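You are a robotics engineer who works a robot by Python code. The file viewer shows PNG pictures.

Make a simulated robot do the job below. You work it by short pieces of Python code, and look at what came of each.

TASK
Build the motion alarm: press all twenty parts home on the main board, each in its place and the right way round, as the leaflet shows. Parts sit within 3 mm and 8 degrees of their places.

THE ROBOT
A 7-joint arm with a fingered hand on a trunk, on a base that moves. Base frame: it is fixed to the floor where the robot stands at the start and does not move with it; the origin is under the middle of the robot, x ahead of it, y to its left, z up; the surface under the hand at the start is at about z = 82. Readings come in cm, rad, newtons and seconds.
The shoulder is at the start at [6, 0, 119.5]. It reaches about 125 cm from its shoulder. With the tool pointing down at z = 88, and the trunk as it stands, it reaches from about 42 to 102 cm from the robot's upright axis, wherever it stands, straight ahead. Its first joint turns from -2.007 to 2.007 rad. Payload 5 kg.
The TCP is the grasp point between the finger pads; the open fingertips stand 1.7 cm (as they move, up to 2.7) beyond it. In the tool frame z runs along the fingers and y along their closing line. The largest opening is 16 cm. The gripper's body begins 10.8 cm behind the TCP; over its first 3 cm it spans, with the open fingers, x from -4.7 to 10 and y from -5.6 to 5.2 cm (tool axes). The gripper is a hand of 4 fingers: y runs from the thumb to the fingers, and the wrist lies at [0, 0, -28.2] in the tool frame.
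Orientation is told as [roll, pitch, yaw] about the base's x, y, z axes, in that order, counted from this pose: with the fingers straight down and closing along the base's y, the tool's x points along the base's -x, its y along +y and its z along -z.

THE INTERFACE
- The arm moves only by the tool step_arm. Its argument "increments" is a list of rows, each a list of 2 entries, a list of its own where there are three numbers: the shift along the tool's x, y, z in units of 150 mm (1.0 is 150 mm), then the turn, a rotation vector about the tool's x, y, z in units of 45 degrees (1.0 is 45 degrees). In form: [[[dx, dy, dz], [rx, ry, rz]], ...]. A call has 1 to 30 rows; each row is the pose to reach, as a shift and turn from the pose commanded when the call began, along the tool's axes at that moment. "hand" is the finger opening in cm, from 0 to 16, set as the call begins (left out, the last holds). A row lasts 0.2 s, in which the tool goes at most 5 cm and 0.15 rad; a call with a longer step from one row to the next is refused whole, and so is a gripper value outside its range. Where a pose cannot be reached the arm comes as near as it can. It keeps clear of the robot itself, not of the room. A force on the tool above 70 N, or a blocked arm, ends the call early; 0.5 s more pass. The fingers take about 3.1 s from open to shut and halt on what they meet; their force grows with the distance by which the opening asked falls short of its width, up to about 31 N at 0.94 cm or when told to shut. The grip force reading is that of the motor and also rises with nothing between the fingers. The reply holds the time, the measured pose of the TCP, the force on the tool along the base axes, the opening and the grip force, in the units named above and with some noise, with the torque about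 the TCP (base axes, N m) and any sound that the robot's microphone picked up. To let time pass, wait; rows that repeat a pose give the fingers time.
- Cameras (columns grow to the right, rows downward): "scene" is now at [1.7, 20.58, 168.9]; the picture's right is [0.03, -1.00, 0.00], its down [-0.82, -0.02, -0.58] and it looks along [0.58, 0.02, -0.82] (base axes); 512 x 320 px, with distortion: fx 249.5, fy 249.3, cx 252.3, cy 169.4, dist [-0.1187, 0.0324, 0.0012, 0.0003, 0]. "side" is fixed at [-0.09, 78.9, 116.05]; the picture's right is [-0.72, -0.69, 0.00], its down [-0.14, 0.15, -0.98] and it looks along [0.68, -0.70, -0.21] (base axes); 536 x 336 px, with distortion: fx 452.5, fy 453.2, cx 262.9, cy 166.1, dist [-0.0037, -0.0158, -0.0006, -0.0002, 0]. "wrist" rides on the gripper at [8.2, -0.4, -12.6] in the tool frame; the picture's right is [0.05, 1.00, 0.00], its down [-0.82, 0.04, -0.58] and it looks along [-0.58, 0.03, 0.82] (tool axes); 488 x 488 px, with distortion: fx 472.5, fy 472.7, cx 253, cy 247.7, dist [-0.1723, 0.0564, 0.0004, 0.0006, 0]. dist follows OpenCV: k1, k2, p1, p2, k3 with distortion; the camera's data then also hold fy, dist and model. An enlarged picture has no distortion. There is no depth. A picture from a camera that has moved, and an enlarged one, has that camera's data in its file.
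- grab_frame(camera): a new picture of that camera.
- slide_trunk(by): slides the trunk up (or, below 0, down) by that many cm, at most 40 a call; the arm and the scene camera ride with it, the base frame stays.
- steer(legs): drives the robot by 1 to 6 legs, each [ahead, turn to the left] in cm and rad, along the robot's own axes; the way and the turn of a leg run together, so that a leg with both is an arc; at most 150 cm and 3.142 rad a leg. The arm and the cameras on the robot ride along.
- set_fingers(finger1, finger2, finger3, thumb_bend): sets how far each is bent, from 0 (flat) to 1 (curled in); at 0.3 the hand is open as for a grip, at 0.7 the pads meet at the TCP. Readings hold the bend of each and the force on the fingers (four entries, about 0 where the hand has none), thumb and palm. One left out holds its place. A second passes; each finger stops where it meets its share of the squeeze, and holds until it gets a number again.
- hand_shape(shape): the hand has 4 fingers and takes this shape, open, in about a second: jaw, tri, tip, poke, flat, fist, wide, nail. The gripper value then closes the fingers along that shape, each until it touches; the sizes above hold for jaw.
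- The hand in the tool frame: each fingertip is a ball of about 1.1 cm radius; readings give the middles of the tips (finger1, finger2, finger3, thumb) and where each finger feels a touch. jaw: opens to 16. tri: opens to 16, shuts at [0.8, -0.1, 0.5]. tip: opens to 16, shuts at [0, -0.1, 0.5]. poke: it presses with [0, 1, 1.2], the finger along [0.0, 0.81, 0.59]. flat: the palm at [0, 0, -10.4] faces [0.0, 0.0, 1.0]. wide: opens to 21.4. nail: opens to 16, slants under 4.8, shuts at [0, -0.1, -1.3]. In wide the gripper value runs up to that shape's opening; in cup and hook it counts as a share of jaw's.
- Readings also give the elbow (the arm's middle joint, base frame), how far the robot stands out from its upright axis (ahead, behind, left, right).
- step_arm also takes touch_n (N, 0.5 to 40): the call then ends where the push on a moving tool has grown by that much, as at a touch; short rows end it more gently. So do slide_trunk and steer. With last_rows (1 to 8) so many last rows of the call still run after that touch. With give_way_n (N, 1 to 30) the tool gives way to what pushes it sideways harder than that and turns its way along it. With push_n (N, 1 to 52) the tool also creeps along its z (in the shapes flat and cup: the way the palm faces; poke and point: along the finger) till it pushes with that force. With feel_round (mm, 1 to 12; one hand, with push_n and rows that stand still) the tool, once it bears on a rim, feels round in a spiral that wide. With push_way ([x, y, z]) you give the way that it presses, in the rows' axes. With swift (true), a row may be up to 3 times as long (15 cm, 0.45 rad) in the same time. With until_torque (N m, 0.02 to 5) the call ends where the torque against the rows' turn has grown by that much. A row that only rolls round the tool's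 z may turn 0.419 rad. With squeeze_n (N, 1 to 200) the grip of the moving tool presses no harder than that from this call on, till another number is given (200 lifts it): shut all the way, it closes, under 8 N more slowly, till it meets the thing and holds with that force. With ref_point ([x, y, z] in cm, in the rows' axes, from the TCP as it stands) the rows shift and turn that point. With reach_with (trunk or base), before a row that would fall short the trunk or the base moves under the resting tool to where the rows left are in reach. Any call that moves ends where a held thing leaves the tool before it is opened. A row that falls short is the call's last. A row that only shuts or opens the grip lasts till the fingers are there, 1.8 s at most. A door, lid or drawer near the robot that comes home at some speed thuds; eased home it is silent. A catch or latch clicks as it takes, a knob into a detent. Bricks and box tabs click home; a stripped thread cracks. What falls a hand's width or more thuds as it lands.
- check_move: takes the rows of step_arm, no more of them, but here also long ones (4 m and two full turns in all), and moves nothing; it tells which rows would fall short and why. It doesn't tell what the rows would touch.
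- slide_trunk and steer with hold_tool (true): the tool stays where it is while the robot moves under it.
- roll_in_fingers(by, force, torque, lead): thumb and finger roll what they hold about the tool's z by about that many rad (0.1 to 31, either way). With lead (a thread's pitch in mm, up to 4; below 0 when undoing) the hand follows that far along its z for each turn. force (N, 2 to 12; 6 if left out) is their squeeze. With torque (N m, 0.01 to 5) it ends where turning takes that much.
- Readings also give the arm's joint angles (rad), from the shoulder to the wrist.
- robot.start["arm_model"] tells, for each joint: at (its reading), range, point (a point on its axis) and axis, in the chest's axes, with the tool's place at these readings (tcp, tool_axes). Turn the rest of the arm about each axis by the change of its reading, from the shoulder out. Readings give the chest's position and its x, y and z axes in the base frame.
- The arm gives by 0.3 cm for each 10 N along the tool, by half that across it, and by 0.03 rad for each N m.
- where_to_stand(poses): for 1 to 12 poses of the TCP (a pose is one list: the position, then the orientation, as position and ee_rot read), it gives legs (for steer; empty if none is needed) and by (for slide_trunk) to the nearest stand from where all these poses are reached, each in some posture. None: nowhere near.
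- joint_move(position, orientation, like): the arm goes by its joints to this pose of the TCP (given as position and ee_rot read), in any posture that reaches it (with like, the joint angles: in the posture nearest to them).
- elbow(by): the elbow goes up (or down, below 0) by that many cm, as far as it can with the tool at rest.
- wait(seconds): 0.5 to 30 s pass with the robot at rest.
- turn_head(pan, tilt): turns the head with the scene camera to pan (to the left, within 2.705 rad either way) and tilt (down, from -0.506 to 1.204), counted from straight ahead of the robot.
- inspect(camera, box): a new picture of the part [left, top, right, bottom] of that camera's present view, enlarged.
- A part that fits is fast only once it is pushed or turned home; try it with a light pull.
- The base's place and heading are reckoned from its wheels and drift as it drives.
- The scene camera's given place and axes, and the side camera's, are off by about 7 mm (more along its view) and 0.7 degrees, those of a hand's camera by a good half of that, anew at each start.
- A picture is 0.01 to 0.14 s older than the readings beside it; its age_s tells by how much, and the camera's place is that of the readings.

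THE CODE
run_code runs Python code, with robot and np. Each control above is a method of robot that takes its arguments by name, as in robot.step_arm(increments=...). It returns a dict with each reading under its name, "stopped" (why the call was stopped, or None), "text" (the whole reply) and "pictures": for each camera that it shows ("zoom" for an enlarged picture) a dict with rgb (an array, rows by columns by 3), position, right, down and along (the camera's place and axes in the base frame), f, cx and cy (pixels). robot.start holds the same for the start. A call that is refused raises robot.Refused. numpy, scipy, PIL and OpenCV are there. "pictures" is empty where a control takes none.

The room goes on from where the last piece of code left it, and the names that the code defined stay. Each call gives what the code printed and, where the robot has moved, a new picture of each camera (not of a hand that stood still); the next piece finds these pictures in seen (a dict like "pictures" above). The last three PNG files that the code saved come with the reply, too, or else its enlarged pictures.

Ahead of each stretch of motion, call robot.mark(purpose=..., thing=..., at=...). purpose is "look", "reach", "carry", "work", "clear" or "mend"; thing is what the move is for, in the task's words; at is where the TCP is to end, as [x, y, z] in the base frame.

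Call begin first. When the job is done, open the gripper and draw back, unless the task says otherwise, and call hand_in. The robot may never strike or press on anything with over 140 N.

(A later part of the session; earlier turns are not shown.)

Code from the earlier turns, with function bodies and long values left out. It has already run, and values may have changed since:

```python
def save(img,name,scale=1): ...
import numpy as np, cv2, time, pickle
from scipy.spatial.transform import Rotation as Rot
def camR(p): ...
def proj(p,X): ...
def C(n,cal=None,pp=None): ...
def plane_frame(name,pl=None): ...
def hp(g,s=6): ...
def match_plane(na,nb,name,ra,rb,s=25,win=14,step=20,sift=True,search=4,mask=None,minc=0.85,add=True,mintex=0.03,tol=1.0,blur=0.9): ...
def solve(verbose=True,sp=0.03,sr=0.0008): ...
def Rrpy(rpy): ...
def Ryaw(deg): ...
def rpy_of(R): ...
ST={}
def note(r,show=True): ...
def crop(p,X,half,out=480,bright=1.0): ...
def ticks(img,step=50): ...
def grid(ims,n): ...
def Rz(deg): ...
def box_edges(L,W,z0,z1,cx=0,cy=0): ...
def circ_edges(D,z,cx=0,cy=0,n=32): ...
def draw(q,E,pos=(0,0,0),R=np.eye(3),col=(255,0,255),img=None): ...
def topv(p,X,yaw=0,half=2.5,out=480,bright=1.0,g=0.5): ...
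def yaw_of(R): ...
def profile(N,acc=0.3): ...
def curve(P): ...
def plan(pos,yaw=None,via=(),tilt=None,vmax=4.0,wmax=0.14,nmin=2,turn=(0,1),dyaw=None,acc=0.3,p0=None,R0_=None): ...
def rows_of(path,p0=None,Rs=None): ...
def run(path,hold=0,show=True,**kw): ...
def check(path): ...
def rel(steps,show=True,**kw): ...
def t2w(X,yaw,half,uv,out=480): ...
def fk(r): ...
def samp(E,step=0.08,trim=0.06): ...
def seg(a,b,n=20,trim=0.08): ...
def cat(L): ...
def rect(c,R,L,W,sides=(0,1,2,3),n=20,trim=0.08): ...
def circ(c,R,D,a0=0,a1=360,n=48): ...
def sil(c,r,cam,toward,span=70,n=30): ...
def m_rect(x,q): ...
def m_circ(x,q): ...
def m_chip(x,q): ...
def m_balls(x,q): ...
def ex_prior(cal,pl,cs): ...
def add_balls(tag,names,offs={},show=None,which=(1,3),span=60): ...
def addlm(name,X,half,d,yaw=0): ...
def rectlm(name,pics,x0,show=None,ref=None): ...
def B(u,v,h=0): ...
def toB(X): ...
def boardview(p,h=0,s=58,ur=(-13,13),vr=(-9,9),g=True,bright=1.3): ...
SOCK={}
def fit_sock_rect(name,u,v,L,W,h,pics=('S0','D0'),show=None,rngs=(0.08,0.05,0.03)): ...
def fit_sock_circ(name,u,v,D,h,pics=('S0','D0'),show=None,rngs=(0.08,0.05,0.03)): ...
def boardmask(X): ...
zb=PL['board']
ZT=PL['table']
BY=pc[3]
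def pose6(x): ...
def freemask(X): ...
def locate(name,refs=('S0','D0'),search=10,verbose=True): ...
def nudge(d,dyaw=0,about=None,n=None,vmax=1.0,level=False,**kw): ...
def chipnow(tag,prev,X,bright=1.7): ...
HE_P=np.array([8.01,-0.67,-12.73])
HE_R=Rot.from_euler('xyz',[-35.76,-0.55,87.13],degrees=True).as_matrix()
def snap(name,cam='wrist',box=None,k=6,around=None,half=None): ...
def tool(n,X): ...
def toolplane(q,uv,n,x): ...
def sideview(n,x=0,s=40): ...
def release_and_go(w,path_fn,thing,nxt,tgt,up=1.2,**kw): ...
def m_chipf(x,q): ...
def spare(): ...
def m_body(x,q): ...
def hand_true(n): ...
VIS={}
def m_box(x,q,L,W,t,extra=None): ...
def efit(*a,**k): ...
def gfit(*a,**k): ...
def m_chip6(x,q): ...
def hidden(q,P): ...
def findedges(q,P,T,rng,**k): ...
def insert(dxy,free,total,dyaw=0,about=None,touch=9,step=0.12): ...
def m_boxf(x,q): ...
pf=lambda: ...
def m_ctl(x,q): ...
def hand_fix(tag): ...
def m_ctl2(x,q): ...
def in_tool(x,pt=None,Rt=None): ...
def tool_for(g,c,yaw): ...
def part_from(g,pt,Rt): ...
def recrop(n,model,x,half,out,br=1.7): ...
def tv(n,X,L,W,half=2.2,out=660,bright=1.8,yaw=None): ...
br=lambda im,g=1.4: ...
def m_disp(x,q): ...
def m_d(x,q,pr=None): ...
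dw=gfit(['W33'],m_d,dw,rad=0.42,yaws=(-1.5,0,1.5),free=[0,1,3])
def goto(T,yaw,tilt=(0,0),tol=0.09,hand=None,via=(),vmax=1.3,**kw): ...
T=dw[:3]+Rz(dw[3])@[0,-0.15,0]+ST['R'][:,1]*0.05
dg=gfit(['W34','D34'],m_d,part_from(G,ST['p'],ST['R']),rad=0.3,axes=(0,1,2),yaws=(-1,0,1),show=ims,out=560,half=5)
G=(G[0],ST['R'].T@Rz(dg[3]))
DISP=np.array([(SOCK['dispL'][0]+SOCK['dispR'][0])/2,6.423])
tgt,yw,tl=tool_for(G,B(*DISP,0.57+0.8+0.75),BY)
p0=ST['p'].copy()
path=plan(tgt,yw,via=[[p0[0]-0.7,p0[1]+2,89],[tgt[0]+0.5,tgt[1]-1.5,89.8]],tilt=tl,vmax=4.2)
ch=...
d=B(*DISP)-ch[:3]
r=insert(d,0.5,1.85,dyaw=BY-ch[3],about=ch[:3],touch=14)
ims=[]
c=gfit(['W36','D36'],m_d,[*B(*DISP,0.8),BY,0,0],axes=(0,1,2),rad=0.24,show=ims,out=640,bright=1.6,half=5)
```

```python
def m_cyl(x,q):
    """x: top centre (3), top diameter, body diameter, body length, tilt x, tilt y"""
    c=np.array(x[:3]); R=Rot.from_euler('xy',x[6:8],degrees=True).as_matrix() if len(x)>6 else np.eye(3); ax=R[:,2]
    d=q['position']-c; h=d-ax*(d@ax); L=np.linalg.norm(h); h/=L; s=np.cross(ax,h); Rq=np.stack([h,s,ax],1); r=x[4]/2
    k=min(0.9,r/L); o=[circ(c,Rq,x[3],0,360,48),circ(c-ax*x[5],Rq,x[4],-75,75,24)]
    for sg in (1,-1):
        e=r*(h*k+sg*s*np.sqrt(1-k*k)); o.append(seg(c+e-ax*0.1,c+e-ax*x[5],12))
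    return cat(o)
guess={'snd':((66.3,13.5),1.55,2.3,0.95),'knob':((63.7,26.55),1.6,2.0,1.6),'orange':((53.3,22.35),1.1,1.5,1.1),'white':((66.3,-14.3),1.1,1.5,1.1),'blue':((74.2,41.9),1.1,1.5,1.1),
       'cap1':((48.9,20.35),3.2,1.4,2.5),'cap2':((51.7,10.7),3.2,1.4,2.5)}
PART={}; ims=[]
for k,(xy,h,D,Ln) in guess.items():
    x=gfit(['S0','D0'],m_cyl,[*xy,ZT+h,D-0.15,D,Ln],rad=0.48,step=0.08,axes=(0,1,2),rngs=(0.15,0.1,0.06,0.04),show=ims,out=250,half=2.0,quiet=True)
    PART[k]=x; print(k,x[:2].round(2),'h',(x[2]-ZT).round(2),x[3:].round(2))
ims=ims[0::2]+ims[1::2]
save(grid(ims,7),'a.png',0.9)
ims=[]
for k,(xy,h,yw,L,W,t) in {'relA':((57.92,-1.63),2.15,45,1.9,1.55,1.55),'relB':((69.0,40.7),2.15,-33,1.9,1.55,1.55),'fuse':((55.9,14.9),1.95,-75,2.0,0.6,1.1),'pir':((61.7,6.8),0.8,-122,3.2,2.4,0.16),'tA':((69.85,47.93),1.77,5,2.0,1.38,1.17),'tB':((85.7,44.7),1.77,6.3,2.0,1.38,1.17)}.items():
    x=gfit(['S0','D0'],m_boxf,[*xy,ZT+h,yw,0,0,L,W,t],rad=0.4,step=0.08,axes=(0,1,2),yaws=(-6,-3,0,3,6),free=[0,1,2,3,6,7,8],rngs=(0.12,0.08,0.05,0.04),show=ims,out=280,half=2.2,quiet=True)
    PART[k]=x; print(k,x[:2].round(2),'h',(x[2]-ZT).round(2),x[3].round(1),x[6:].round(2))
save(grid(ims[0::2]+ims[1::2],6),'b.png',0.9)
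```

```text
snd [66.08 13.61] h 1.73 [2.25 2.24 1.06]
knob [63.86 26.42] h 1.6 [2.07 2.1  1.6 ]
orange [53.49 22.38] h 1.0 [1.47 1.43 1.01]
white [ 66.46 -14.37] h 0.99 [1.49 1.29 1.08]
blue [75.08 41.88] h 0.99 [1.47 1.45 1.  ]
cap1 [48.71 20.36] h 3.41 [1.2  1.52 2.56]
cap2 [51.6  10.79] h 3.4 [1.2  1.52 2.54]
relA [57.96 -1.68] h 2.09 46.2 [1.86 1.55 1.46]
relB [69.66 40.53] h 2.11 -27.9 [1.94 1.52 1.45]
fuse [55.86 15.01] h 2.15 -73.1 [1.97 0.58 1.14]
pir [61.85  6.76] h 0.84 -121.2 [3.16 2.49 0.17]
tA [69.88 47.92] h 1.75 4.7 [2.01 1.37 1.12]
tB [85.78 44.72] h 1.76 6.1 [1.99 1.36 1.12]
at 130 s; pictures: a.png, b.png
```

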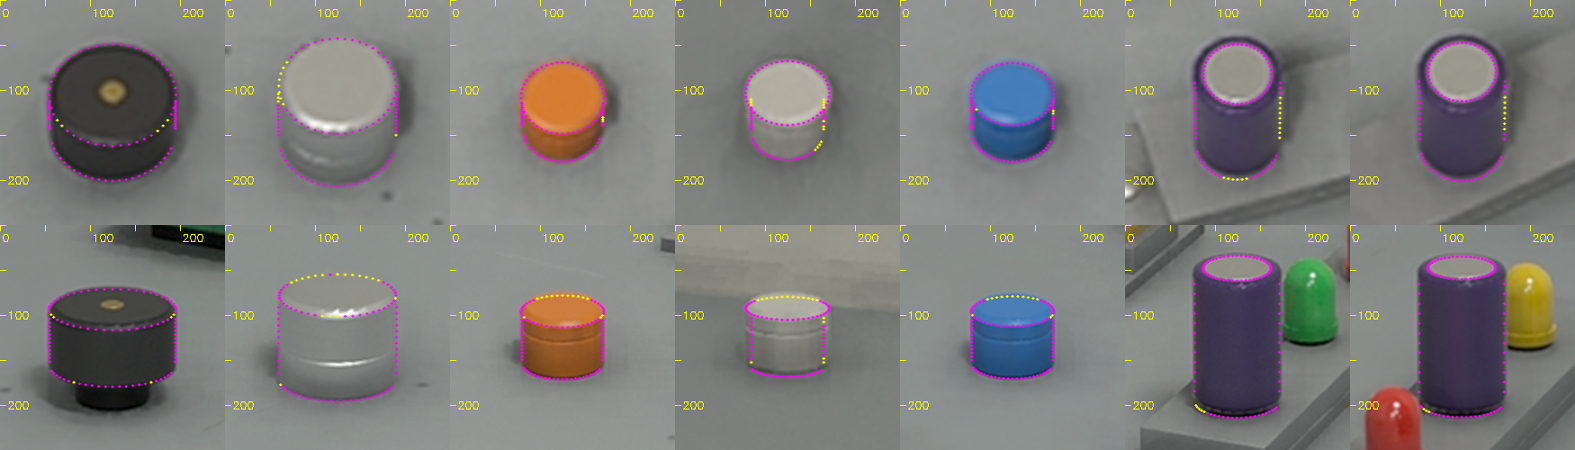

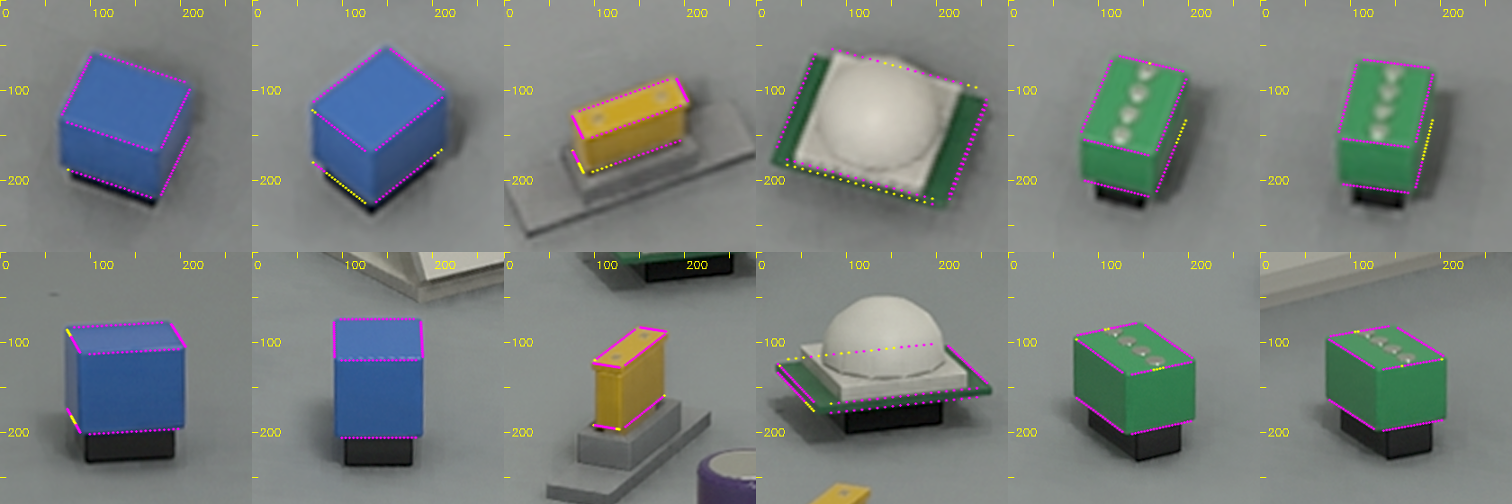

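```python
ims=[]
def m_led(x,q):
    c=np.array(x[:3]); R=Rot.from_euler('xy',x[6:8],degrees=True).as_matrix() if len(x)>6 else np.eye(3); ax=R[:,2]; r=x[3]/2
    s0=c-ax*r; d=q['position']-c; h=d-ax*(d@ax); h/=np.linalg.norm(h); s=np.cross(ax,h); Rq=np.stack([h,s,ax],1)
    return cat([sil(s0,r,q,ax,88,30),seg(s0+s*r,c-ax*(x[5]-0.22)+s*r,12),seg(s0-s*r,c-ax*(x[5]-0.22)-s*r,12),circ(c-ax*x[5],Rq,x[4],-80,80,24)])
for k,f in [('green',1/3),('red',2/3),('yellow',4/3)]:
    c=PART['cap1'][:3]+(PART['cap2'][:3]-PART['cap1'][:3])*f
    x=gfit(['S0','D0'],m_led,[c[0],c[1],ZT+2.25,0.92,1.02,1.4],rad=0.32,step=0.08,axes=(0,1,2),rngs=(0.12,0.08,0.05,0.03),show=ims,out=250,half=1.4,quiet=True)
    PART[k]=x; print(k,x[:2].round(2),'h',(x[2]-ZT).round(2),x[3:].round(2))
BTN={}
for k,u in [('arm',-0.4),('test',2.78),('stop',5.98),('delay',9.96)]:
    def m(x,q): return cat([m_cyl([*B(x[0],x[1],x[2]),x[3]-0.06,x[3],x[2]-x[4]],q),m_box([*B(x[0],x[1],x[4]),BY,0,0],q,x[5],x[5],x[4])])
    x=efit(['S0','D0'],m,[u,-5.37,0.95,0.55,0.3,1.2],rngs=(0.12,0.08,0.05,0.03),show=ims if k in('arm','delay') else None,out=250,half=1.2,quiet=True); BTN[k]=x; print(k,x.round(3))
save(grid(ims,5),'a.png')
OBS={}
def ob_box(n,c,yaw,L,W,top): OBS[n]=('b',np.array(c[:2],float),yaw,L,W,top)
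def ob_cyl(n,c,D,top): OBS[n]=('c',np.array(c[:2],float),D,top)
ob_box('board',B(0.45,0.05),BY,23.9,16.8,zb); ob_box('mat',B(0.45,0),BY,25.9,18.6,ZT+1.0)
for k,x in SOCK.items():
    if len(x)==5: ob_box('s_'+k,B(*x[:2]),BY,x[3],x[4],zb+x[2])
    else: ob_cyl('s_'+k,B(*x[:2]),x[3],zb+x[2])
for k,x in BTN.items(): ob_box('s_'+k,B(*x[:2]),BY,1.2,1.2,zb+0.32); ob_cyl('st_'+k,B(*x[:2]),0.55,zb+1.0)
ob_box('memL',B(-8.415,2.22),BY,3.6,1.5,zb+0.8); ob_box('memR',B(-3.222,2.22),BY,3.6,1.5,zb+0.8); ob_box('ctrl',B(2.38,6.62),BY,4.7,2,zb+0.85)
ob_box('disp',B(*DISP),BY,8,3.6,zb+0.86); ob_box('disp2',B(DISP[0],DISP[1]-0.2),BY,7.1,2.4,zb+1.6)
for k in ['snd','knob','orange','white','blue','cap1','cap2','green','red','yellow']: ob_cyl(k,PART[k],max(PART[k][3:5]),PART[k][2])
for k in ['relA','relB','fuse','pir','tA','tB']: x=PART[k]; ob_box(k,x,x[3],x[6],x[7],x[2])
ob_cyl('pir2',PART['pir'],2.3,ZT+2.2)
ob_box('rack',PART['red'],BY,20,2.4,ZT+0.78); ob_box('fusestand',PART['fuse'],BY,2.4,1.1,ZT+0.95)
ob_box('tray',[63,78.5],BY,15,13,ZT+5)
def dist_ob(o,P):
    if o[0]=='b':
        l=(P[:,:2]-o[1])@Rz(o[2])[:2,:2]; h=np.linalg.norm(np.maximum(abs(l)-[o[3]/2,o[4]/2],0),axis=1)
    else: h=np.maximum(np.linalg.norm(P[:,:2]-o[1],axis=1)-o[2]/2,0)
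    return np.hypot(h,np.maximum(P[:,2]-o[-1],0))
def hand_spheres(w,droop=True):
    S=[]; yf=w/2+1.1-0.04; yt=-(w/2+1.3)
    for z in (0.58,-0.3,-1.2,-2.1): S.append((0,yf+(0.1 if z>0 else 0),z,1.1,'f'))
    for z in (0.42,-0.4,-1.3,-2.2): S.append((0,yt-(0.08 if z>0 else 0),z,1.3,'t'))
    S+= [(0,yf+1.5,-3.8,1.15,'f'),(0,yf+3,-5.3,1.2,'f'),(0,yt-1.5,-3.8,1.3,'t'),(0,yt-3,-5.3,1.45,'t')]
    tips=[(12.45,-1.45),(11.2,-0.5)]+([(10.3,0.05),(9.5,0.45)] if droop else [])
    for sx in (3,-3):
        for y,z in tips: S.append((sx,y,z,1.12,'s'))
        S+=[(sx,9.3,-1.9 if droop else -3,1.1,'s'),(sx,7.7,-5.2,1.2,'s')]
    S+=[(8.7,-0.5,-13,2.3,'cam'),(0,0,-15,6,'body'),(0,0,-28,7.5,'wrist')]
    return S
WN=np.array([-0.957,-0.289,0]); 
def clearance(p,yaw,w,skip=(),droop=True,tilt=(0,0)):
    S=hand_spheres(w,droop); R=Ryaw(yaw)@Rot.from_rotvec(np.radians([*tilt,0])).as_matrix()
    P=np.asarray(p)+np.array([s[:3] for s in S])@R.T; r=np.array([s[3] for s in S]); best=(9,'')
    ds={k:dist_ob(o,P)-r for k,o in OBS.items() if k not in skip}
    ds['rightwall']=(P-[65,-18.8,0])@np.array([-0.289,0.957,0])-r
    ds['backwall']=(P-[84.5,73.5,0])@WN-r
    O,a,b,n=plane_frame('leaf'); l=P-O; la_,lb_=l@a,l@b
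    ds['leaflet']=np.sqrt(np.maximum(abs(la_-1.5)-21.5,0)**2+np.maximum(abs(lb_)-16,0)**2+np.maximum(l@n,0)**2)-r
    for k,d in ds.items():
        if k in('board','mat'): d=np.where([s[4] in 'ft' for s in S],d+0.35,d)
        i=d.argmin()
        if d[i]<best[0]: best=(round(float(d[i]),2),k+'/'+S[i][4])
    return best
def scan(p,w,skip,yaws=range(-180,180,15),**k):
    return ' '.join(f'{y:.0f}:{clearance(p,y,w,skip,**k)[0]}' for y in yaws)
print('snd pick',scan([*PART['snd'][:2],ZT+1.95],3.2,['snd']))
print('snd place',scan(B(*SOCK['snd'][:2],1.98),2.7,['snd','s_snd']))
ys=[PART['pir'][3]+k*90 for k in range(-1,4)]
print('pir pick',[(round(y),clearance([*PART['pir'][:2],ZT+1.78],y,3.4,['pir','pir2','snd'])) for y in ys])
print('pir place',[(round(y),clearance(B(*SOCK['pir'][:2],1.8),y,3.0,['s_pir'])) for y in (BY,BY+180)])
```

```text
green [49.67 17.12] h 2.31 [0.92 0.93 1.5 ]
red [50.59 14.06] h 2.32 [0.93 0.9  1.51]
yellow [52.57  7.52] h 2.32 [0.87 0.93 1.43]
arm [-0.417 -5.383  1.039  0.569  0.375  1.231]
test [ 2.781 -5.388  1.038  0.568  0.376  1.235]
stop [ 5.976 -5.393  1.041  0.567  0.376  1.235]
delay [ 9.97  -5.395  1.038  0.57   0.372  1.239]
snd pick -180:0.23 -165:2.54 -150:3.29 -135:1.28 -120:-0.14 -105:-0.86 -90:-0.83 -75:-0.91 -60:-0.74 -45:0.18 -30:1.78 -15:0.59 0:0.01 15:0.59 30:0.01 45:1.18 60:-0.94 75:-0.32 90:-0.54 105:-1.11 120:-0.19 135:-0.39 150:0.51 165:-0.38
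snd place -180:-0.33 -165:-0.4 -150:-0.36 -135:-0.07 -120:-0.04 -105:0.23 -90:0.04 -75:-0.05 -60:0.0 -45:0.05 -30:-1.12 -15:-0.79 0:-0.7 15:-1.12 30:-0.39 45:0.01 60:0.11 75:-0.01 90:-0.24 105:-0.32 120:-0.28 135:-0.11 150:-0.08 165:0.06
pir pick [(-211, (0.06, 'relA/s')), (-121, (4.08, 'leaflet/s')), (-31, (3.77, 'relA/t')), (59, (-0.69, 'cap2/s')), (149, (0.06, 'relA/s'))]
pir place [(-73, (-0.24, 's_relR/t')), (107, (-0.11, 's_zA/s'))]
at 130 s; pictures: a.png
```

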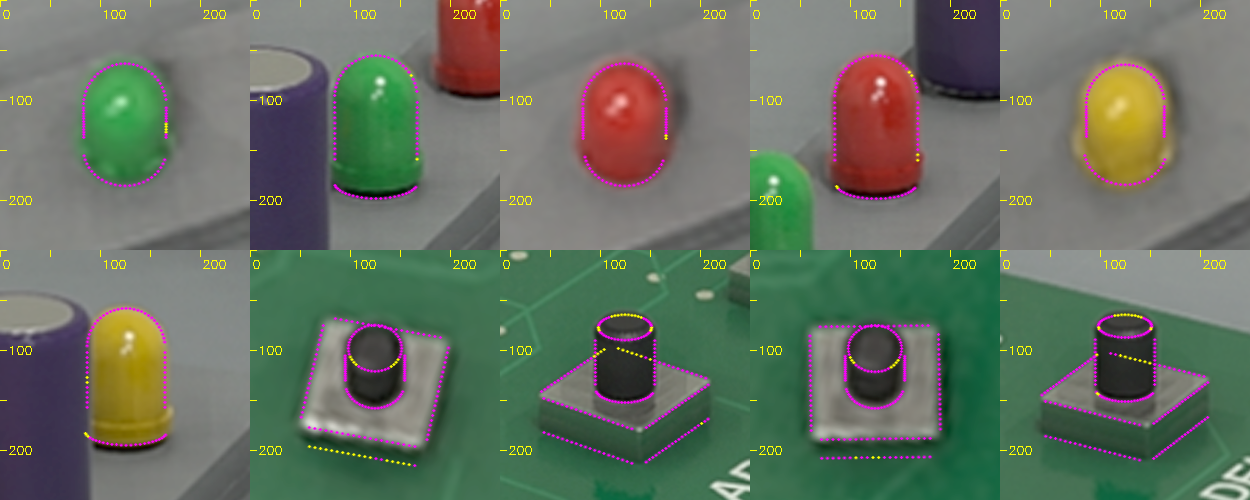

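```python
NT=[40]
def tag(): NT[0]+=1; return str(NT[0])
def release(w,thing,up=None):
    robot.mark(purpose='clear',thing=thing,at=(ST['p']+[0,0,2]).tolist())
    F=ST['r']['ft_force']; dz=max(0,F[2]-1)*0.03 if up is None else up
    r=rel([[0,0,dz]]*2,hand=w,squeeze_n=200,show=False) if dz>0.05 else rel([[0,0,0]],hand=w,squeeze_n=200,show=False)
    if max(r['finger forces'])>1.0: print('still touching',r['finger forces'],r['gripper_width']); r=rel([[0,0,0]],show=False)
    print('released',r['clock'],r['position'],r['finger forces'],r['gripper_width'],r.get('heard'))
    return r
def travel(tgt,yaw,zc,tilt=(0,0),dyaw=None,turn=(0.1,0.88),vmax=4.5,**kw):
    p0=ST['p'].copy(); tgt=np.asarray(tgt,float)
    path=plan(tgt,yaw,via=[[p0[0],p0[1],zc],[tgt[0],tgt[1],zc]],tilt=tilt,dyaw=dyaw,turn=turn,vmax=vmax,acc=0.25)
    return path
def path_clear(path,w,skip,droop=False,lo=2,hi=0):
    c=[(clearance(p,yaw_of(R),w,skip,droop),i) for i,(p,R) in enumerate(path)][lo:len(path)-hi]
    return min(c)
def go_next(name,label,xy,yaw,hover,w,zc=91,dyaw=None,tilt=(0,0),wpath=None):
    tgt=np.array([xy[0],xy[1],ZT+hover])+Ryaw(yaw)[:,1]*0.03
    path=travel(tgt,yaw,zc,tilt,dyaw); print('rows',len(path),'clear',path_clear(path,wpath or w,[name]))
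    robot.mark(purpose='reach',thing=label,at=tgt.tolist())
    return run(path,hold=1,hand=w)
def look_part(model,x0,half=2.5,rad=0.4,yaws=(0,),free=(0,1),side=True,**k):
    t=tag(); X=np.array(x0[:3]); snap('W'+t,around=X,half=half+1); ims=[]
    x=gfit(['W'+t],model,x0,rad=rad,yaws=yaws,free=list(free),show=ims,out=400,half=half,**k)
    if side: snap('D'+t,'side',around=X,half=half+2); ims.append(draw_model('D'+t,model,x,half+1.5,400))
    print('in tool',((x[:3]-ST['p'])@ST['R']).round(2),'vs map',(x[:3]-X).round(2)); save(grid(ims,len(ims)),'a.png'); return x
def draw_model(n,model,x,half,out,bright=1.5):
    VIS.clear(); q=C(n); P,T=model(x,q); c=crop(q,(P.min(0)+P.max(0))/2,half,out,bright); im=c['rgb'].copy()
    for u in proj(c,P): cv2.circle(im,tuple(np.round(u*16).astype(int).tolist()),12,(255,0,255),-1,cv2.LINE_AA,4)
    return im
print('snd place',scan(B(*SOCK['snd'][:2],2.08),2.6,['snd','s_snd'],yaws=range(-125,-85,5)))
release(7.6,'display')
r=go_next('snd','sounder',PART['snd'],-30,4.6,3.3,zc=92,wpath=7.6)
xs=look_part(m_cyl,[*PART['snd'][:3],2.2,2.25,1.08],half=2)
```

```text
snd place -125:0.24 -120:0.05 -115:-0.06 -110:0.11 -105:0.33 -100:0.27 -95:0.19 -90:0.13
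released 130.5 [54.69, 52.38, 85.78] [0.0, 0.7, 0.0, 0.0, 0.6, 0.0] 7.05 None
rows 14 clear ((1.35, 'pir2/t'), 13)
t 131.6 p [55.03, 51.72, 87.99] rpy [ 0.8   0.   17.48] F [0.1, 1.3, -0.5] T [-0.1, 0.04, -0.01] w 4.53 g 0.0 ff [0.0, 0.0, 0.0, 0.1, 0.0, 0.1] tips [-0.05, 3.37, 0.71] [0.04, -3.55, 0.37] stop stopped in row 4: the held thing left the tool; the commanded pose is now the measured one {"joints allow a turn about the tool's z of": [4.887, -2.618], 'stopped in row 4': 'the held thing left the tool; the commanded pose is now the measured one'}
Traceback (most recent call last):
  File "code78", line 34, in <module>
    xs=look_part(m_cyl,[*PART['snd'][:3],2.2,2.25,1.08],half=2)
  File "code78", line 24, in look_part
    x=gfit(['W'+t],model,x0,rad=rad,yaws=yaws,free=list(free),show=ims,out=400,half=half,**k)
  File "code47", line 16, in gfit
    def gfit(*a,**k): VIS.clear(); return _gfit(*a,**k)
                                          ~~~~~^^^^^^^^
  File "code35", line 17, in gfit
    sub=np.sqrt(q['rgb'][lo[1]:hi[1],lo[0]:hi[0]].astype(np.float32)+4); sub=cv2.GaussianBlur(sub,(0,0),max(1,pc*0.008))
                                                                             ~~~~~~~~~~~~~~~~^^^^^^^^^^^^^^^^^^^^^^^^^^^
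cv2.error: OpenCV(4.12.0) /io/opencv/modules/imgproc/src/smooth.dispatch.cpp:618: error: (-215:Assertion failed) !_src.empty() in function 'GaussianBlur'
at 132 s; pictures: scene, wrist, side, 1337_zoom.png
```

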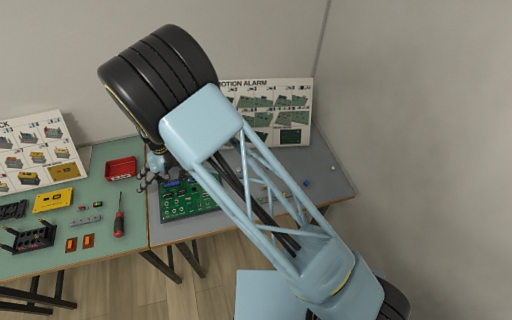

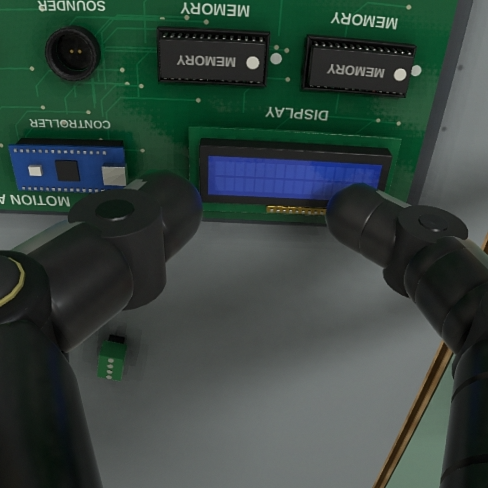

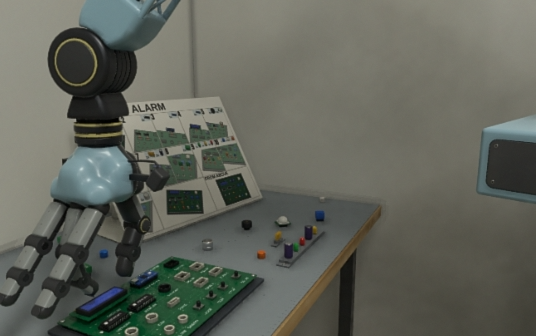

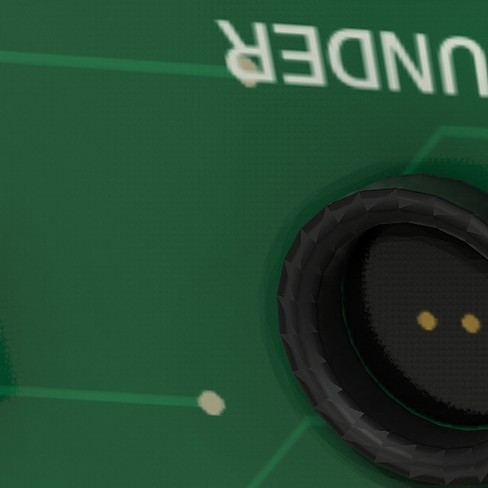

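```python
snap('W42',box=[0,0,488,300]); snap('D42','side',around=B(*DISP,0.8),half=6); locate('W42')
ims=[]
c=gfit(['W42','D42'],m_d,[*B(*DISP,0.85),BY,0,0],axes=(0,1,2),rad=0.24,show=ims,out=640,bright=1.6,half=5)
print('in board',toB(c[:3]),(c[3]-BY)); save(grid(ims,2)[150:560],'a.png')
```

```text
located W42 367 rms 0.0065 span [16.7  8.1] [-0.3451  0.057  -0.2842 -0.0011  0.0036  0.002 ]
fit [ 54.96   52.621  84.537 -72.999  -0.093  -0.002] inliers [0.78, 0.67]
in board [-6.41780834  6.42720197  0.85003353] 0.1495158784700692
at 132 s; pictures: a.png
```

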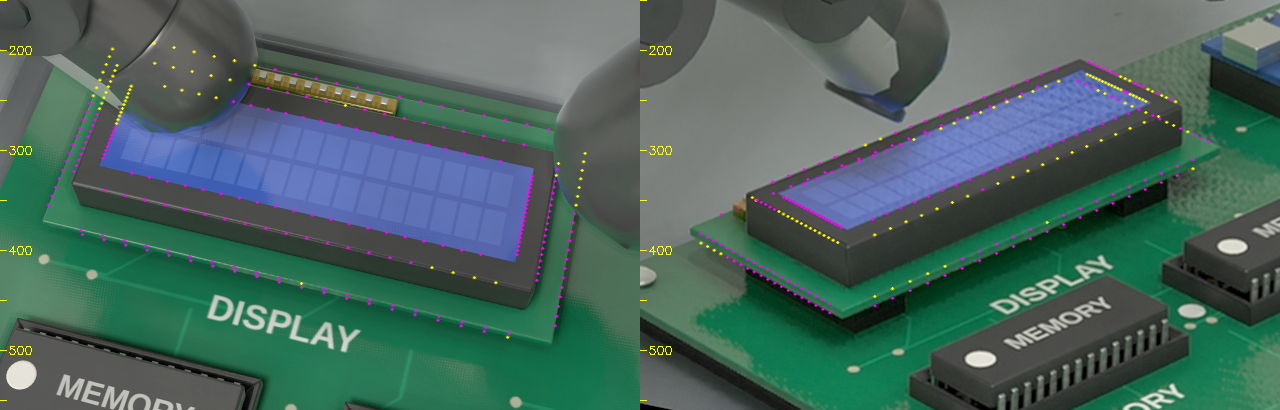

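```python
def go_next(name,label,xy,yaw,hover,zc=91,dyaw=None,tilt=(0,0),hand=None):
    tgt=np.array([xy[0],xy[1],ZT+hover])+Ryaw(yaw)[:,1]*0.03
    path=travel(tgt,yaw,zc,tilt,dyaw); print('rows',len(path),'clear',path_clear(path,ST['r']['gripper_width'],[name],lo=3))
    robot.mark(purpose='reach',thing=label,at=tgt.tolist())
    return run(path,hold=1,**({} if hand is None else {'hand':hand}))
r=go_next('snd','sounder',PART['snd'],-30,4.6,zc=91,hand=3.3)
xs=look_part(m_cyl,[*PART['snd'][:3],2.2,2.25,1.08],half=2)
snap('D44','side',around=ST['p']+[0,0,4],half=13); save(sideview('D44',0,36),'b.png')
```

```text
rows 13 clear ((2.54, 'pir2/t'), 12)
t 134.9 p [66.15, 13.23, 86.63] rpy [  0.06   0.29 -30.25] F [0.9, 1.0, -0.2] T [0.02, 0.0, 0.0] w 3.41 g 0.0 ff [0.0, 0.0, 0.1, 0.0, 0.0, 0.0] tips [0.03, 2.7, 0.54] [0.01, -2.89, 0.4] stop None {"joints allow a turn about the tool's z of": [4.712, -3.142]}
fit [66.219 13.181 83.818  2.2    2.25   1.08 ] inliers [0.69]
in tool [-0.1  -0.01  2.81] vs map [ 0.14 -0.43  0.  ]
at 135 s; pictures: scene, wrist, side, a.png, b.png
```

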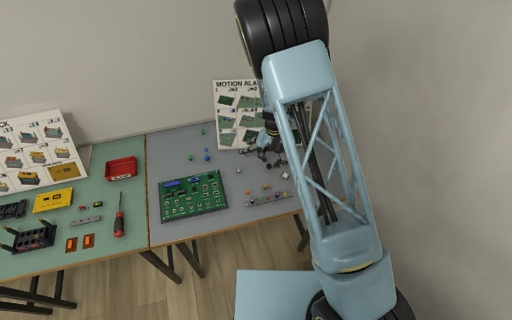

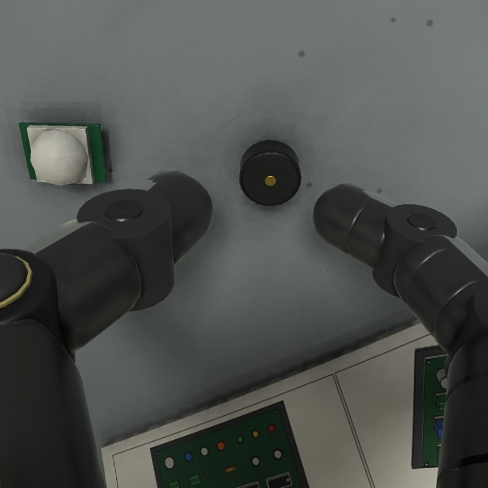

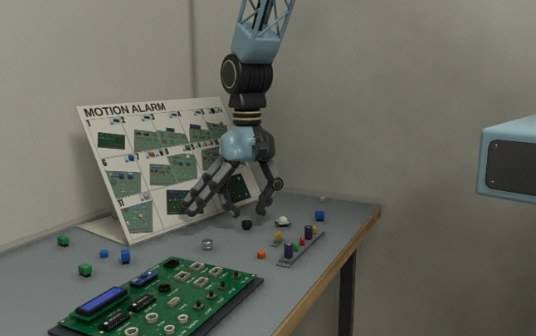

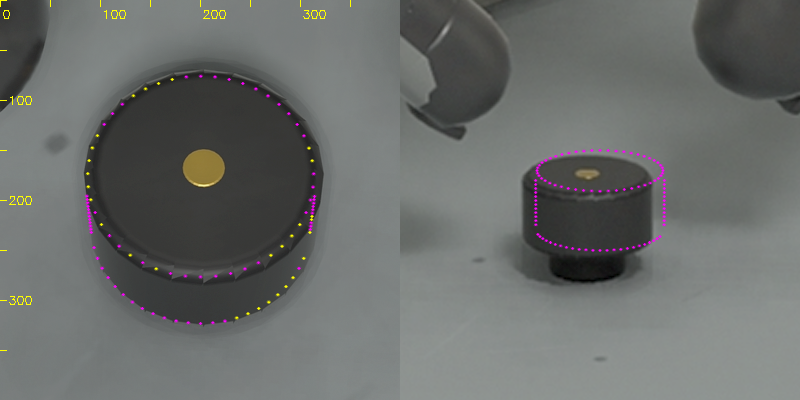

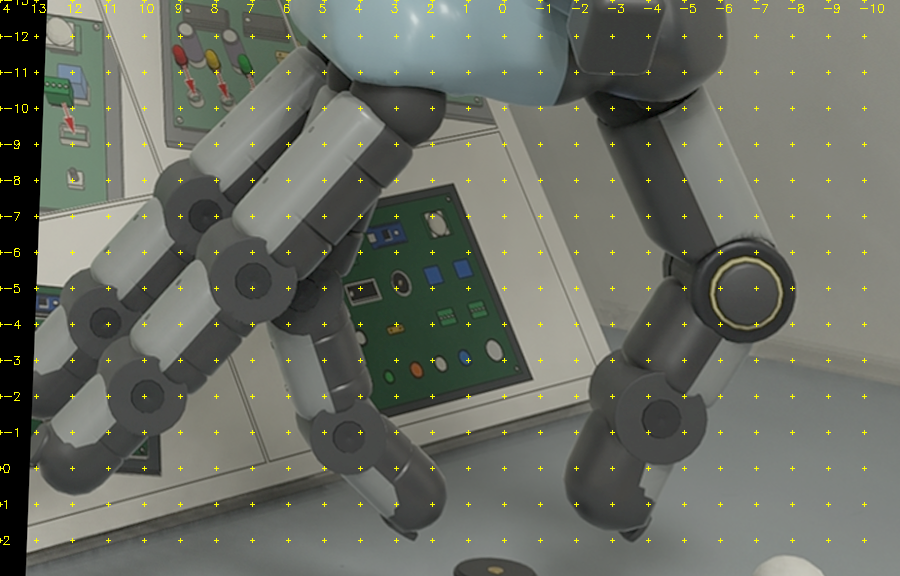

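```python
def hand_spheres(w,droop=True):
    yf=w/2+1.05; yt=-(w/2+1.25)
    S=[(0,yf,0.58,1.1,'f'),(0,yf-0.1,1.6,0.3,'f'),(0,yf+0.55,1.2,0.35,'f'),(0,yf+0.9,-0.35,1.08,'f'),(0,yf+1.85,-1.3,1.15,'f'),(0,yf+2.3,-3.2,1.1,'f'),(0,yf+2.9,-5.2,1.25,'f'),
       (0,yt,0.42,1.3,'t'),(0,yt-0.55,1.6,0.3,'t'),(0,yt-1.1,1.0,0.35,'t'),(0,yt-0.5,-0.7,1.3,'t'),(0,yt-1.05,-1.9,1.35,'t'),(0,yt-2.2,-3.6,1.3,'t'),(0,yt-3.4,-5.4,1.5,'t')]
    tips=[(12.45,-1.45),(11.2,-0.5)]+([(10.3,0.05),(9.5,0.45)] if droop else [])
    for sx in (3,-3):
        for y,z in tips: S.append((sx,y,z,1.12,'s'))
        S+=[(sx,9.3,-1.9 if droop else -3,1.1,'s'),(sx,7.7,-5.2,1.2,'s')]
    S+=[(8.7,-0.5,-13,2.3,'cam'),(0,0,-15,6,'body'),(0,0,-28,7.5,'wrist')]
    return S
def hidden(q,P):
    if 'tips' not in q: return np.zeros(len(P),bool)
    tp,Rt=q['tcp'],q['Rt']
    if q.get('cam')=='hand': Rt=camR(q).T@HE_R.T; tp=q['position']-Rt@HE_P
    h=np.zeros(len(P),bool); d=P-q['position']; L=np.linalg.norm(d,axis=1); d=d/L[:,None]; caps=[]
    for i,sg,rad,bk in [(1,1,1.14,[0,1.85,-1.9]),(3,-1,1.34,[0,-1.05,-2.3])]:
        t=q['tips'][i]; back=np.array([0,sg*2.5,-0.8]) if t[2]<-0.6 else np.array(bk)
        caps+=[(t,t+back,rad),(t+back,t+back+[0,sg*1.6,-3.6],rad+0.1)]
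    for i in (0,2):
        t=q['tips'][i]; m=np.array([t[0],min(t[1]-0.3,10.6),t[2]-2.2]); k=np.array([t[0],7.7,-5.8]); caps+=[(t,m,1.25),(m,k,1.3),(k,np.array([t[0],3.5,-10]),1.3)]
    for a,b,rad in caps:
        for f in np.linspace(0,1,7):
            c=tp+Rt@(a+(b-a)*f)-q['position']; s=d@c
            h|=(np.linalg.norm(c-d*s[:,None],axis=1)<rad)&(s<L)
    return h
def grasp(label,x,h,yaw,w_open,width,squeeze=11,tilt=(0,0),offx=0.0):
    R=Ryaw(yaw); T=np.array([x[0],x[1],ZT+h])+R[:,1]*0.03-R[:,0]*offx
    robot.mark(purpose='reach',thing=label,at=T.tolist())
    kw={} if abs(ST['r']['gripper_width']-w_open)<0.31 else {'hand':w_open}
    r=goto(T,yaw,tilt=tilt,via=[[T[0],T[1],(T[2]*0.6+ST['p'][2]*0.4)]],show=False,**kw); print('at',(ST['p']-T).round(2),r['finger forces'],r['stopped'])
    r=rel([[0,0,0]],hand=max(0,width-2.0),squeeze_n=squeeze)
    return min(r['finger forces'][1],r['finger forces'][4])>2
def carry(label,name,tgt,yaw,tilt=(0,0),zc=89.5,dyaw=None,vmax=4.0,turn=(0.12,0.88)):
    path=travel(tgt,yaw,zc,tilt,dyaw,turn=turn,vmax=vmax); print('rows',len(path),'clear',path_clear(path,ST['r']['gripper_width'],[name,name+'2'],droop=True,lo=4))
    robot.mark(purpose='carry',thing=label,at=np.asarray(tgt,float).tolist())
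    return run(path,hold=1)
def look_held(model,x0fn,half=2.2,rad=0.24,yaws=(0,),free=None,box=(0,0,488,440),cams='WD',out=460,**k):
    t=tag(); snap('W'+t,box=list(box)); snap('D'+t,'side',around=ST['p']-[0,0,1],half=half+2.5); locate('W'+t)
    pt,Rt=hand_true('W'+t); ims=[]
    x=gfit([c+t for c in cams],model,x0fn(pt,Rt),axes=(0,1,2) if len(cams)>1 else (0,1),rad=rad,yaws=yaws,free=free,show=ims,out=out,bright=1.6,half=half,**k)
    if len(cams)==1: ims.append(draw_model('D'+t,model,x,half,out))
    print('tag',t,'in board',toB(x[:3]).round(3),'in tool',((x[:3]-pt)@Rt).round(2),'tcp err',(pt-ST['p']).round(2)); save(grid(ims,len(ims)),'a.png'); return x
print('snd place',scan(B(*SOCK['snd'][:2],2.13),2.6,['snd','s_snd'],yaws=range(-130,-85,5)))
xs[3:5]=[2.25,2.3]
if grasp('sounder',xs,2.1,-30,3.3,2.3):
    g=(xs[:3]-ST['p'])@ST['R']; print(g)
    tgt=B(*SOCK['snd'][:2],0.56+1.73+0.7)-Ryaw(-103)@g
    r=carry('sounder','snd',tgt,-103)
    if not r['stopped']: x=look_held(m_cyl,lambda pt,Rt:[*(pt+Rt@g),2.25,2.3,1.08,0,0],free=[0,1,2,6,7])
```

```text
snd place -130:0.25 -125:0.28 -120:0.1 -115:-0.01 -110:0.15 -105:0.29 -100:0.26 -95:0.3 -90:0.24
at [-0.04  0.   -0.04] [0.0, 0.1, 0.1, 0.1, 0.1, 0.0] None
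t 137.4 p [66.17, 13.24, 84.17] rpy [  0.29  -0.11 -30.25] F [-0.1, -0.2, -0.2] T [0.02, 0.02, 0.02] w 1.99 g 10.4 ff [0.0, 9.2, 0.0, 0.0, 9.4, 0.0] tips [0.0, 1.92, 0.67] [0.0, -2.19, 0.42] stop None {'mean force': [0.11, -0.03, -0.04], 'touch': [None, [0.01, 1.11, 0.62], None, [-0.14, -1.2, 0.36]], "joints allow a turn about the tool's z of": [4.712, -3.142]}
[-0.0716005  -0.02775209  0.35242523]
rows 16 clear ((1.28, 's_snd/f'), 15)
t 141.0 p [53.08, 43.64, 87.05] rpy [   0.11   -0.11 -102.73] F [0.4, -0.2, 0.1] T [-0.02, 0.01, 0.0] w 1.95 g 10.8 ff [0.0, 9.4, 0.0, 0.1, 9.5, 0.0] tips [0.0, 1.92, 0.67] [0.0, -2.19, 0.42] stop None {'touch': [None, [0.01, 1.07, 0.57], None, [-0.01, -1.27, 0.38]], "joints allow a turn about the tool's z of": [2.967, -4.887]}
located W43 721 rms 0.0071 span [17.9 15.9] [ 0.0642 -0.1907 -0.0879  0.0013  0.0014 -0.002 ]
fit [53.164 43.844 86.677  2.25   2.3    1.08   0.435  2.897] inliers [0.52, 0.33]
tag 43 in board [1.462 2.164 2.99 ] in tool [-0.01 -0.04  0.32] tcp err [ 0.12  0.21 -0.05]
at 141 s; pictures: scene, wrist, side, a.png
```

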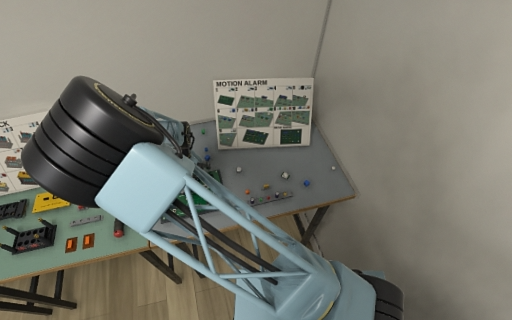

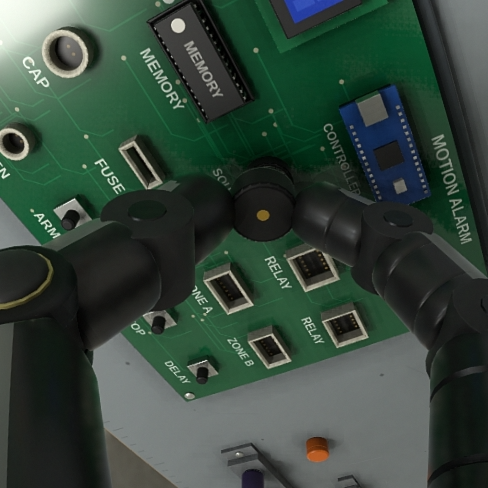

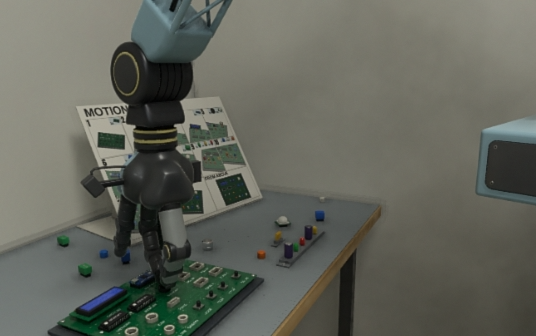

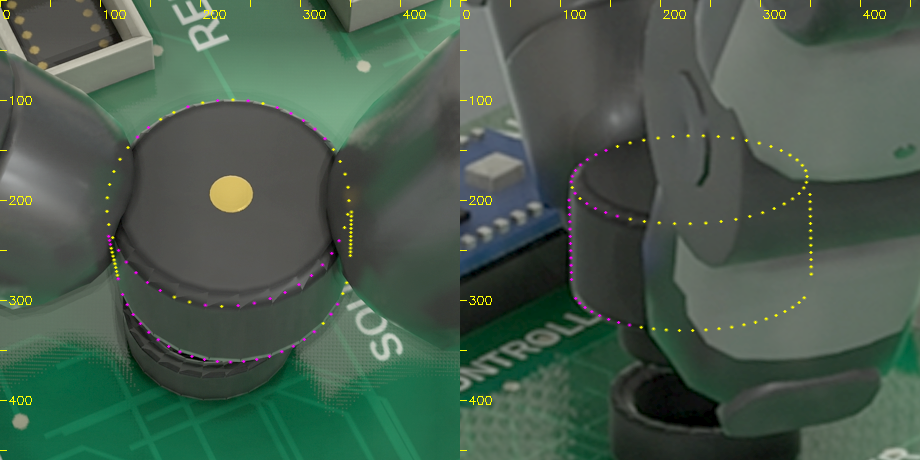

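```python
def cyl_bottom(x,H,k=0.7):
    ax=Rot.from_euler('xy',np.array(x[6:8])*k,degrees=True).as_matrix()[:,2]; return np.array(x[:3])-ax*H
def press(label,bottom,sock,rim,dyaw=0,touch=11,extra=0.5,floor=0.03):
    """bottom: where the part's foot is now; sock: (u,v)"""
    d=B(*sock)-bottom; hb=bottom[2]-zb; free=max(0.25,hb-rim-0.15); total=hb-floor+extra
    print('shift',d[:2].round(2),'free',round(free,2),'to seat',round(hb-floor,2))
    robot.mark(purpose='work',thing=label,at=(ST['p']+[d[0],d[1],-hb]).tolist())
    z0=ST['p'][2]; r=insert(d,free,total,dyaw=dyaw,about=bottom,touch=touch); print('sank',round(z0-ST['p'][2],2),'heard',r.get('heard'))
    return r
r=press('sounder',cyl_bottom(x,1.73),SOCK['snd'][:2],0.56)
x2=look_held(m_cyl,lambda pt,Rt:[*B(*SOCK['snd'][:2],1.76),2.25,2.3,1.08,0,0],free=[0,1,2],out=360)
```

```text
shift [ 0.21 -0.31] free 0.55 to seat 1.23
t 143.8 p [53.4, 43.36, 85.56] rpy [   0.11    0.   -102.73] F [-1.5, 0.0, 10.5] T [-0.01, 0.03, 0.02] w 2.02 g 11.1 ff [0.1, 10.9, 0.0, 0.1, 12.0, 0.0] tips [0.02, 1.86, 0.6] [0.0, -2.19, 0.42] stop None {'touch': [None, [0.0, 1.11, 0.5], None, [-0.08, -1.17, 0.36]], "joints allow a turn about the tool's z of": [2.967, -4.887], 'heard': 'snap'}
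sank 1.49 heard snap
located W44 626 rms 0.0067 span [16.7 15.8] [-0.04   -0.105  -0.1703  0.0014  0.0015 -0.0018]
fit [53.333 43.56  85.424  2.25   2.3    1.08   0.     0.   ] inliers [0.56, 0.34]
tag 44 in board [1.782 2.243 1.737] in tool [-0.02 -0.08  0.2 ] tcp err [0.02 0.2  0.07]
at 144 s; pictures: scene, wrist, side, a.png
```

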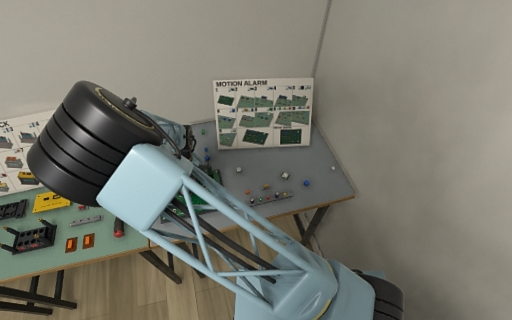

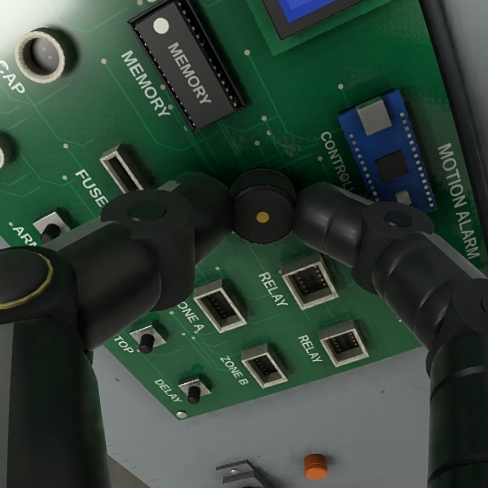

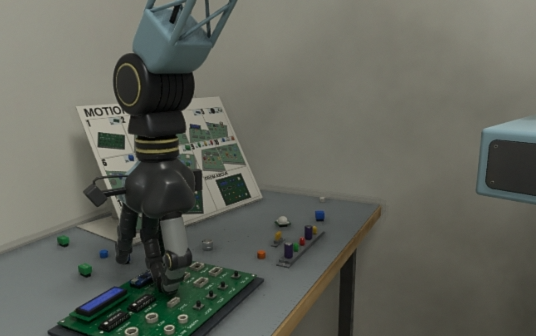

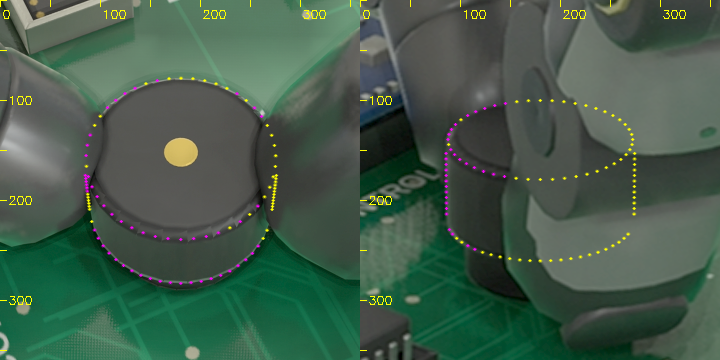

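```python
ob_cyl('snd',B(*SOCK['snd'][:2]),2.3,zb+1.75)
release(2.7,'sounder')
r=go_next('pir','motion sensor',PART['pir'],PART['pir'][3],5.0,zc=91.5)
def m_pir(x,q):
    """x: middle of the PCB top; x[6]: base side, x[7]: base height"""
    s,h=(x[6],x[7]) if len(x)>6 else PP_
    c,R=pose6(x); return m_box(x,q,3.2,2.4,0.16,lambda c,R:[rect(c+R[:,2]*h,R,s,s)])
PP_=(2.25,0.3)
xp=look_part(m_pir,[*PART['pir'][:2],ZT+0.82,PART['pir'][3],0,0],yaws=(-3,-1.5,0,1.5,3),free=(0,1,3),half=2.2)
t=str(NT[0]); ims=[]
x=efit(['W'+t,'D0'],m_pir,[*xp,*PP_],free=[0,1,2,3,6,7],rngs=(0.1,0.06,0.04,0.03),show=ims,out=400,half=2.2); save(grid(ims,2),'b.png')
```

```text
released 144.7 [53.37, 43.28, 85.47] [0.1, 0.0, 0.1, 0.0, 0.4, 0.0] 2.43 None
rows 13 clear ((1.29, 'pir2/f'), 12)
t 147.8 p [61.86, 6.75, 87.29] rpy [  -0.23   -0.06 -121.01] F [-0.3, 0.1, 0.2] T [0.0, -0.01, 0.02] w 2.81 g 0.0 ff [0.0, 0.1, 0.1, 0.1, 0.0, 0.0] tips [-0.03, 2.39, 0.57] [-0.03, -2.56, 0.4] stop None {"joints allow a turn about the tool's z of": [3.316, -4.712]}
fit [  61.79     6.668   82.912 -120.804    0.       0.   ] inliers [0.56]
in tool [-0.1  -0.    4.38] vs map [-0.06 -0.09  0.  ]
fit [  61.8      6.644   82.876 -120.666    0.       0.       2.307    0.312] inliers [0.83, 0.44]
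at 148 s; pictures: scene, wrist, side, a.png, b.png
```

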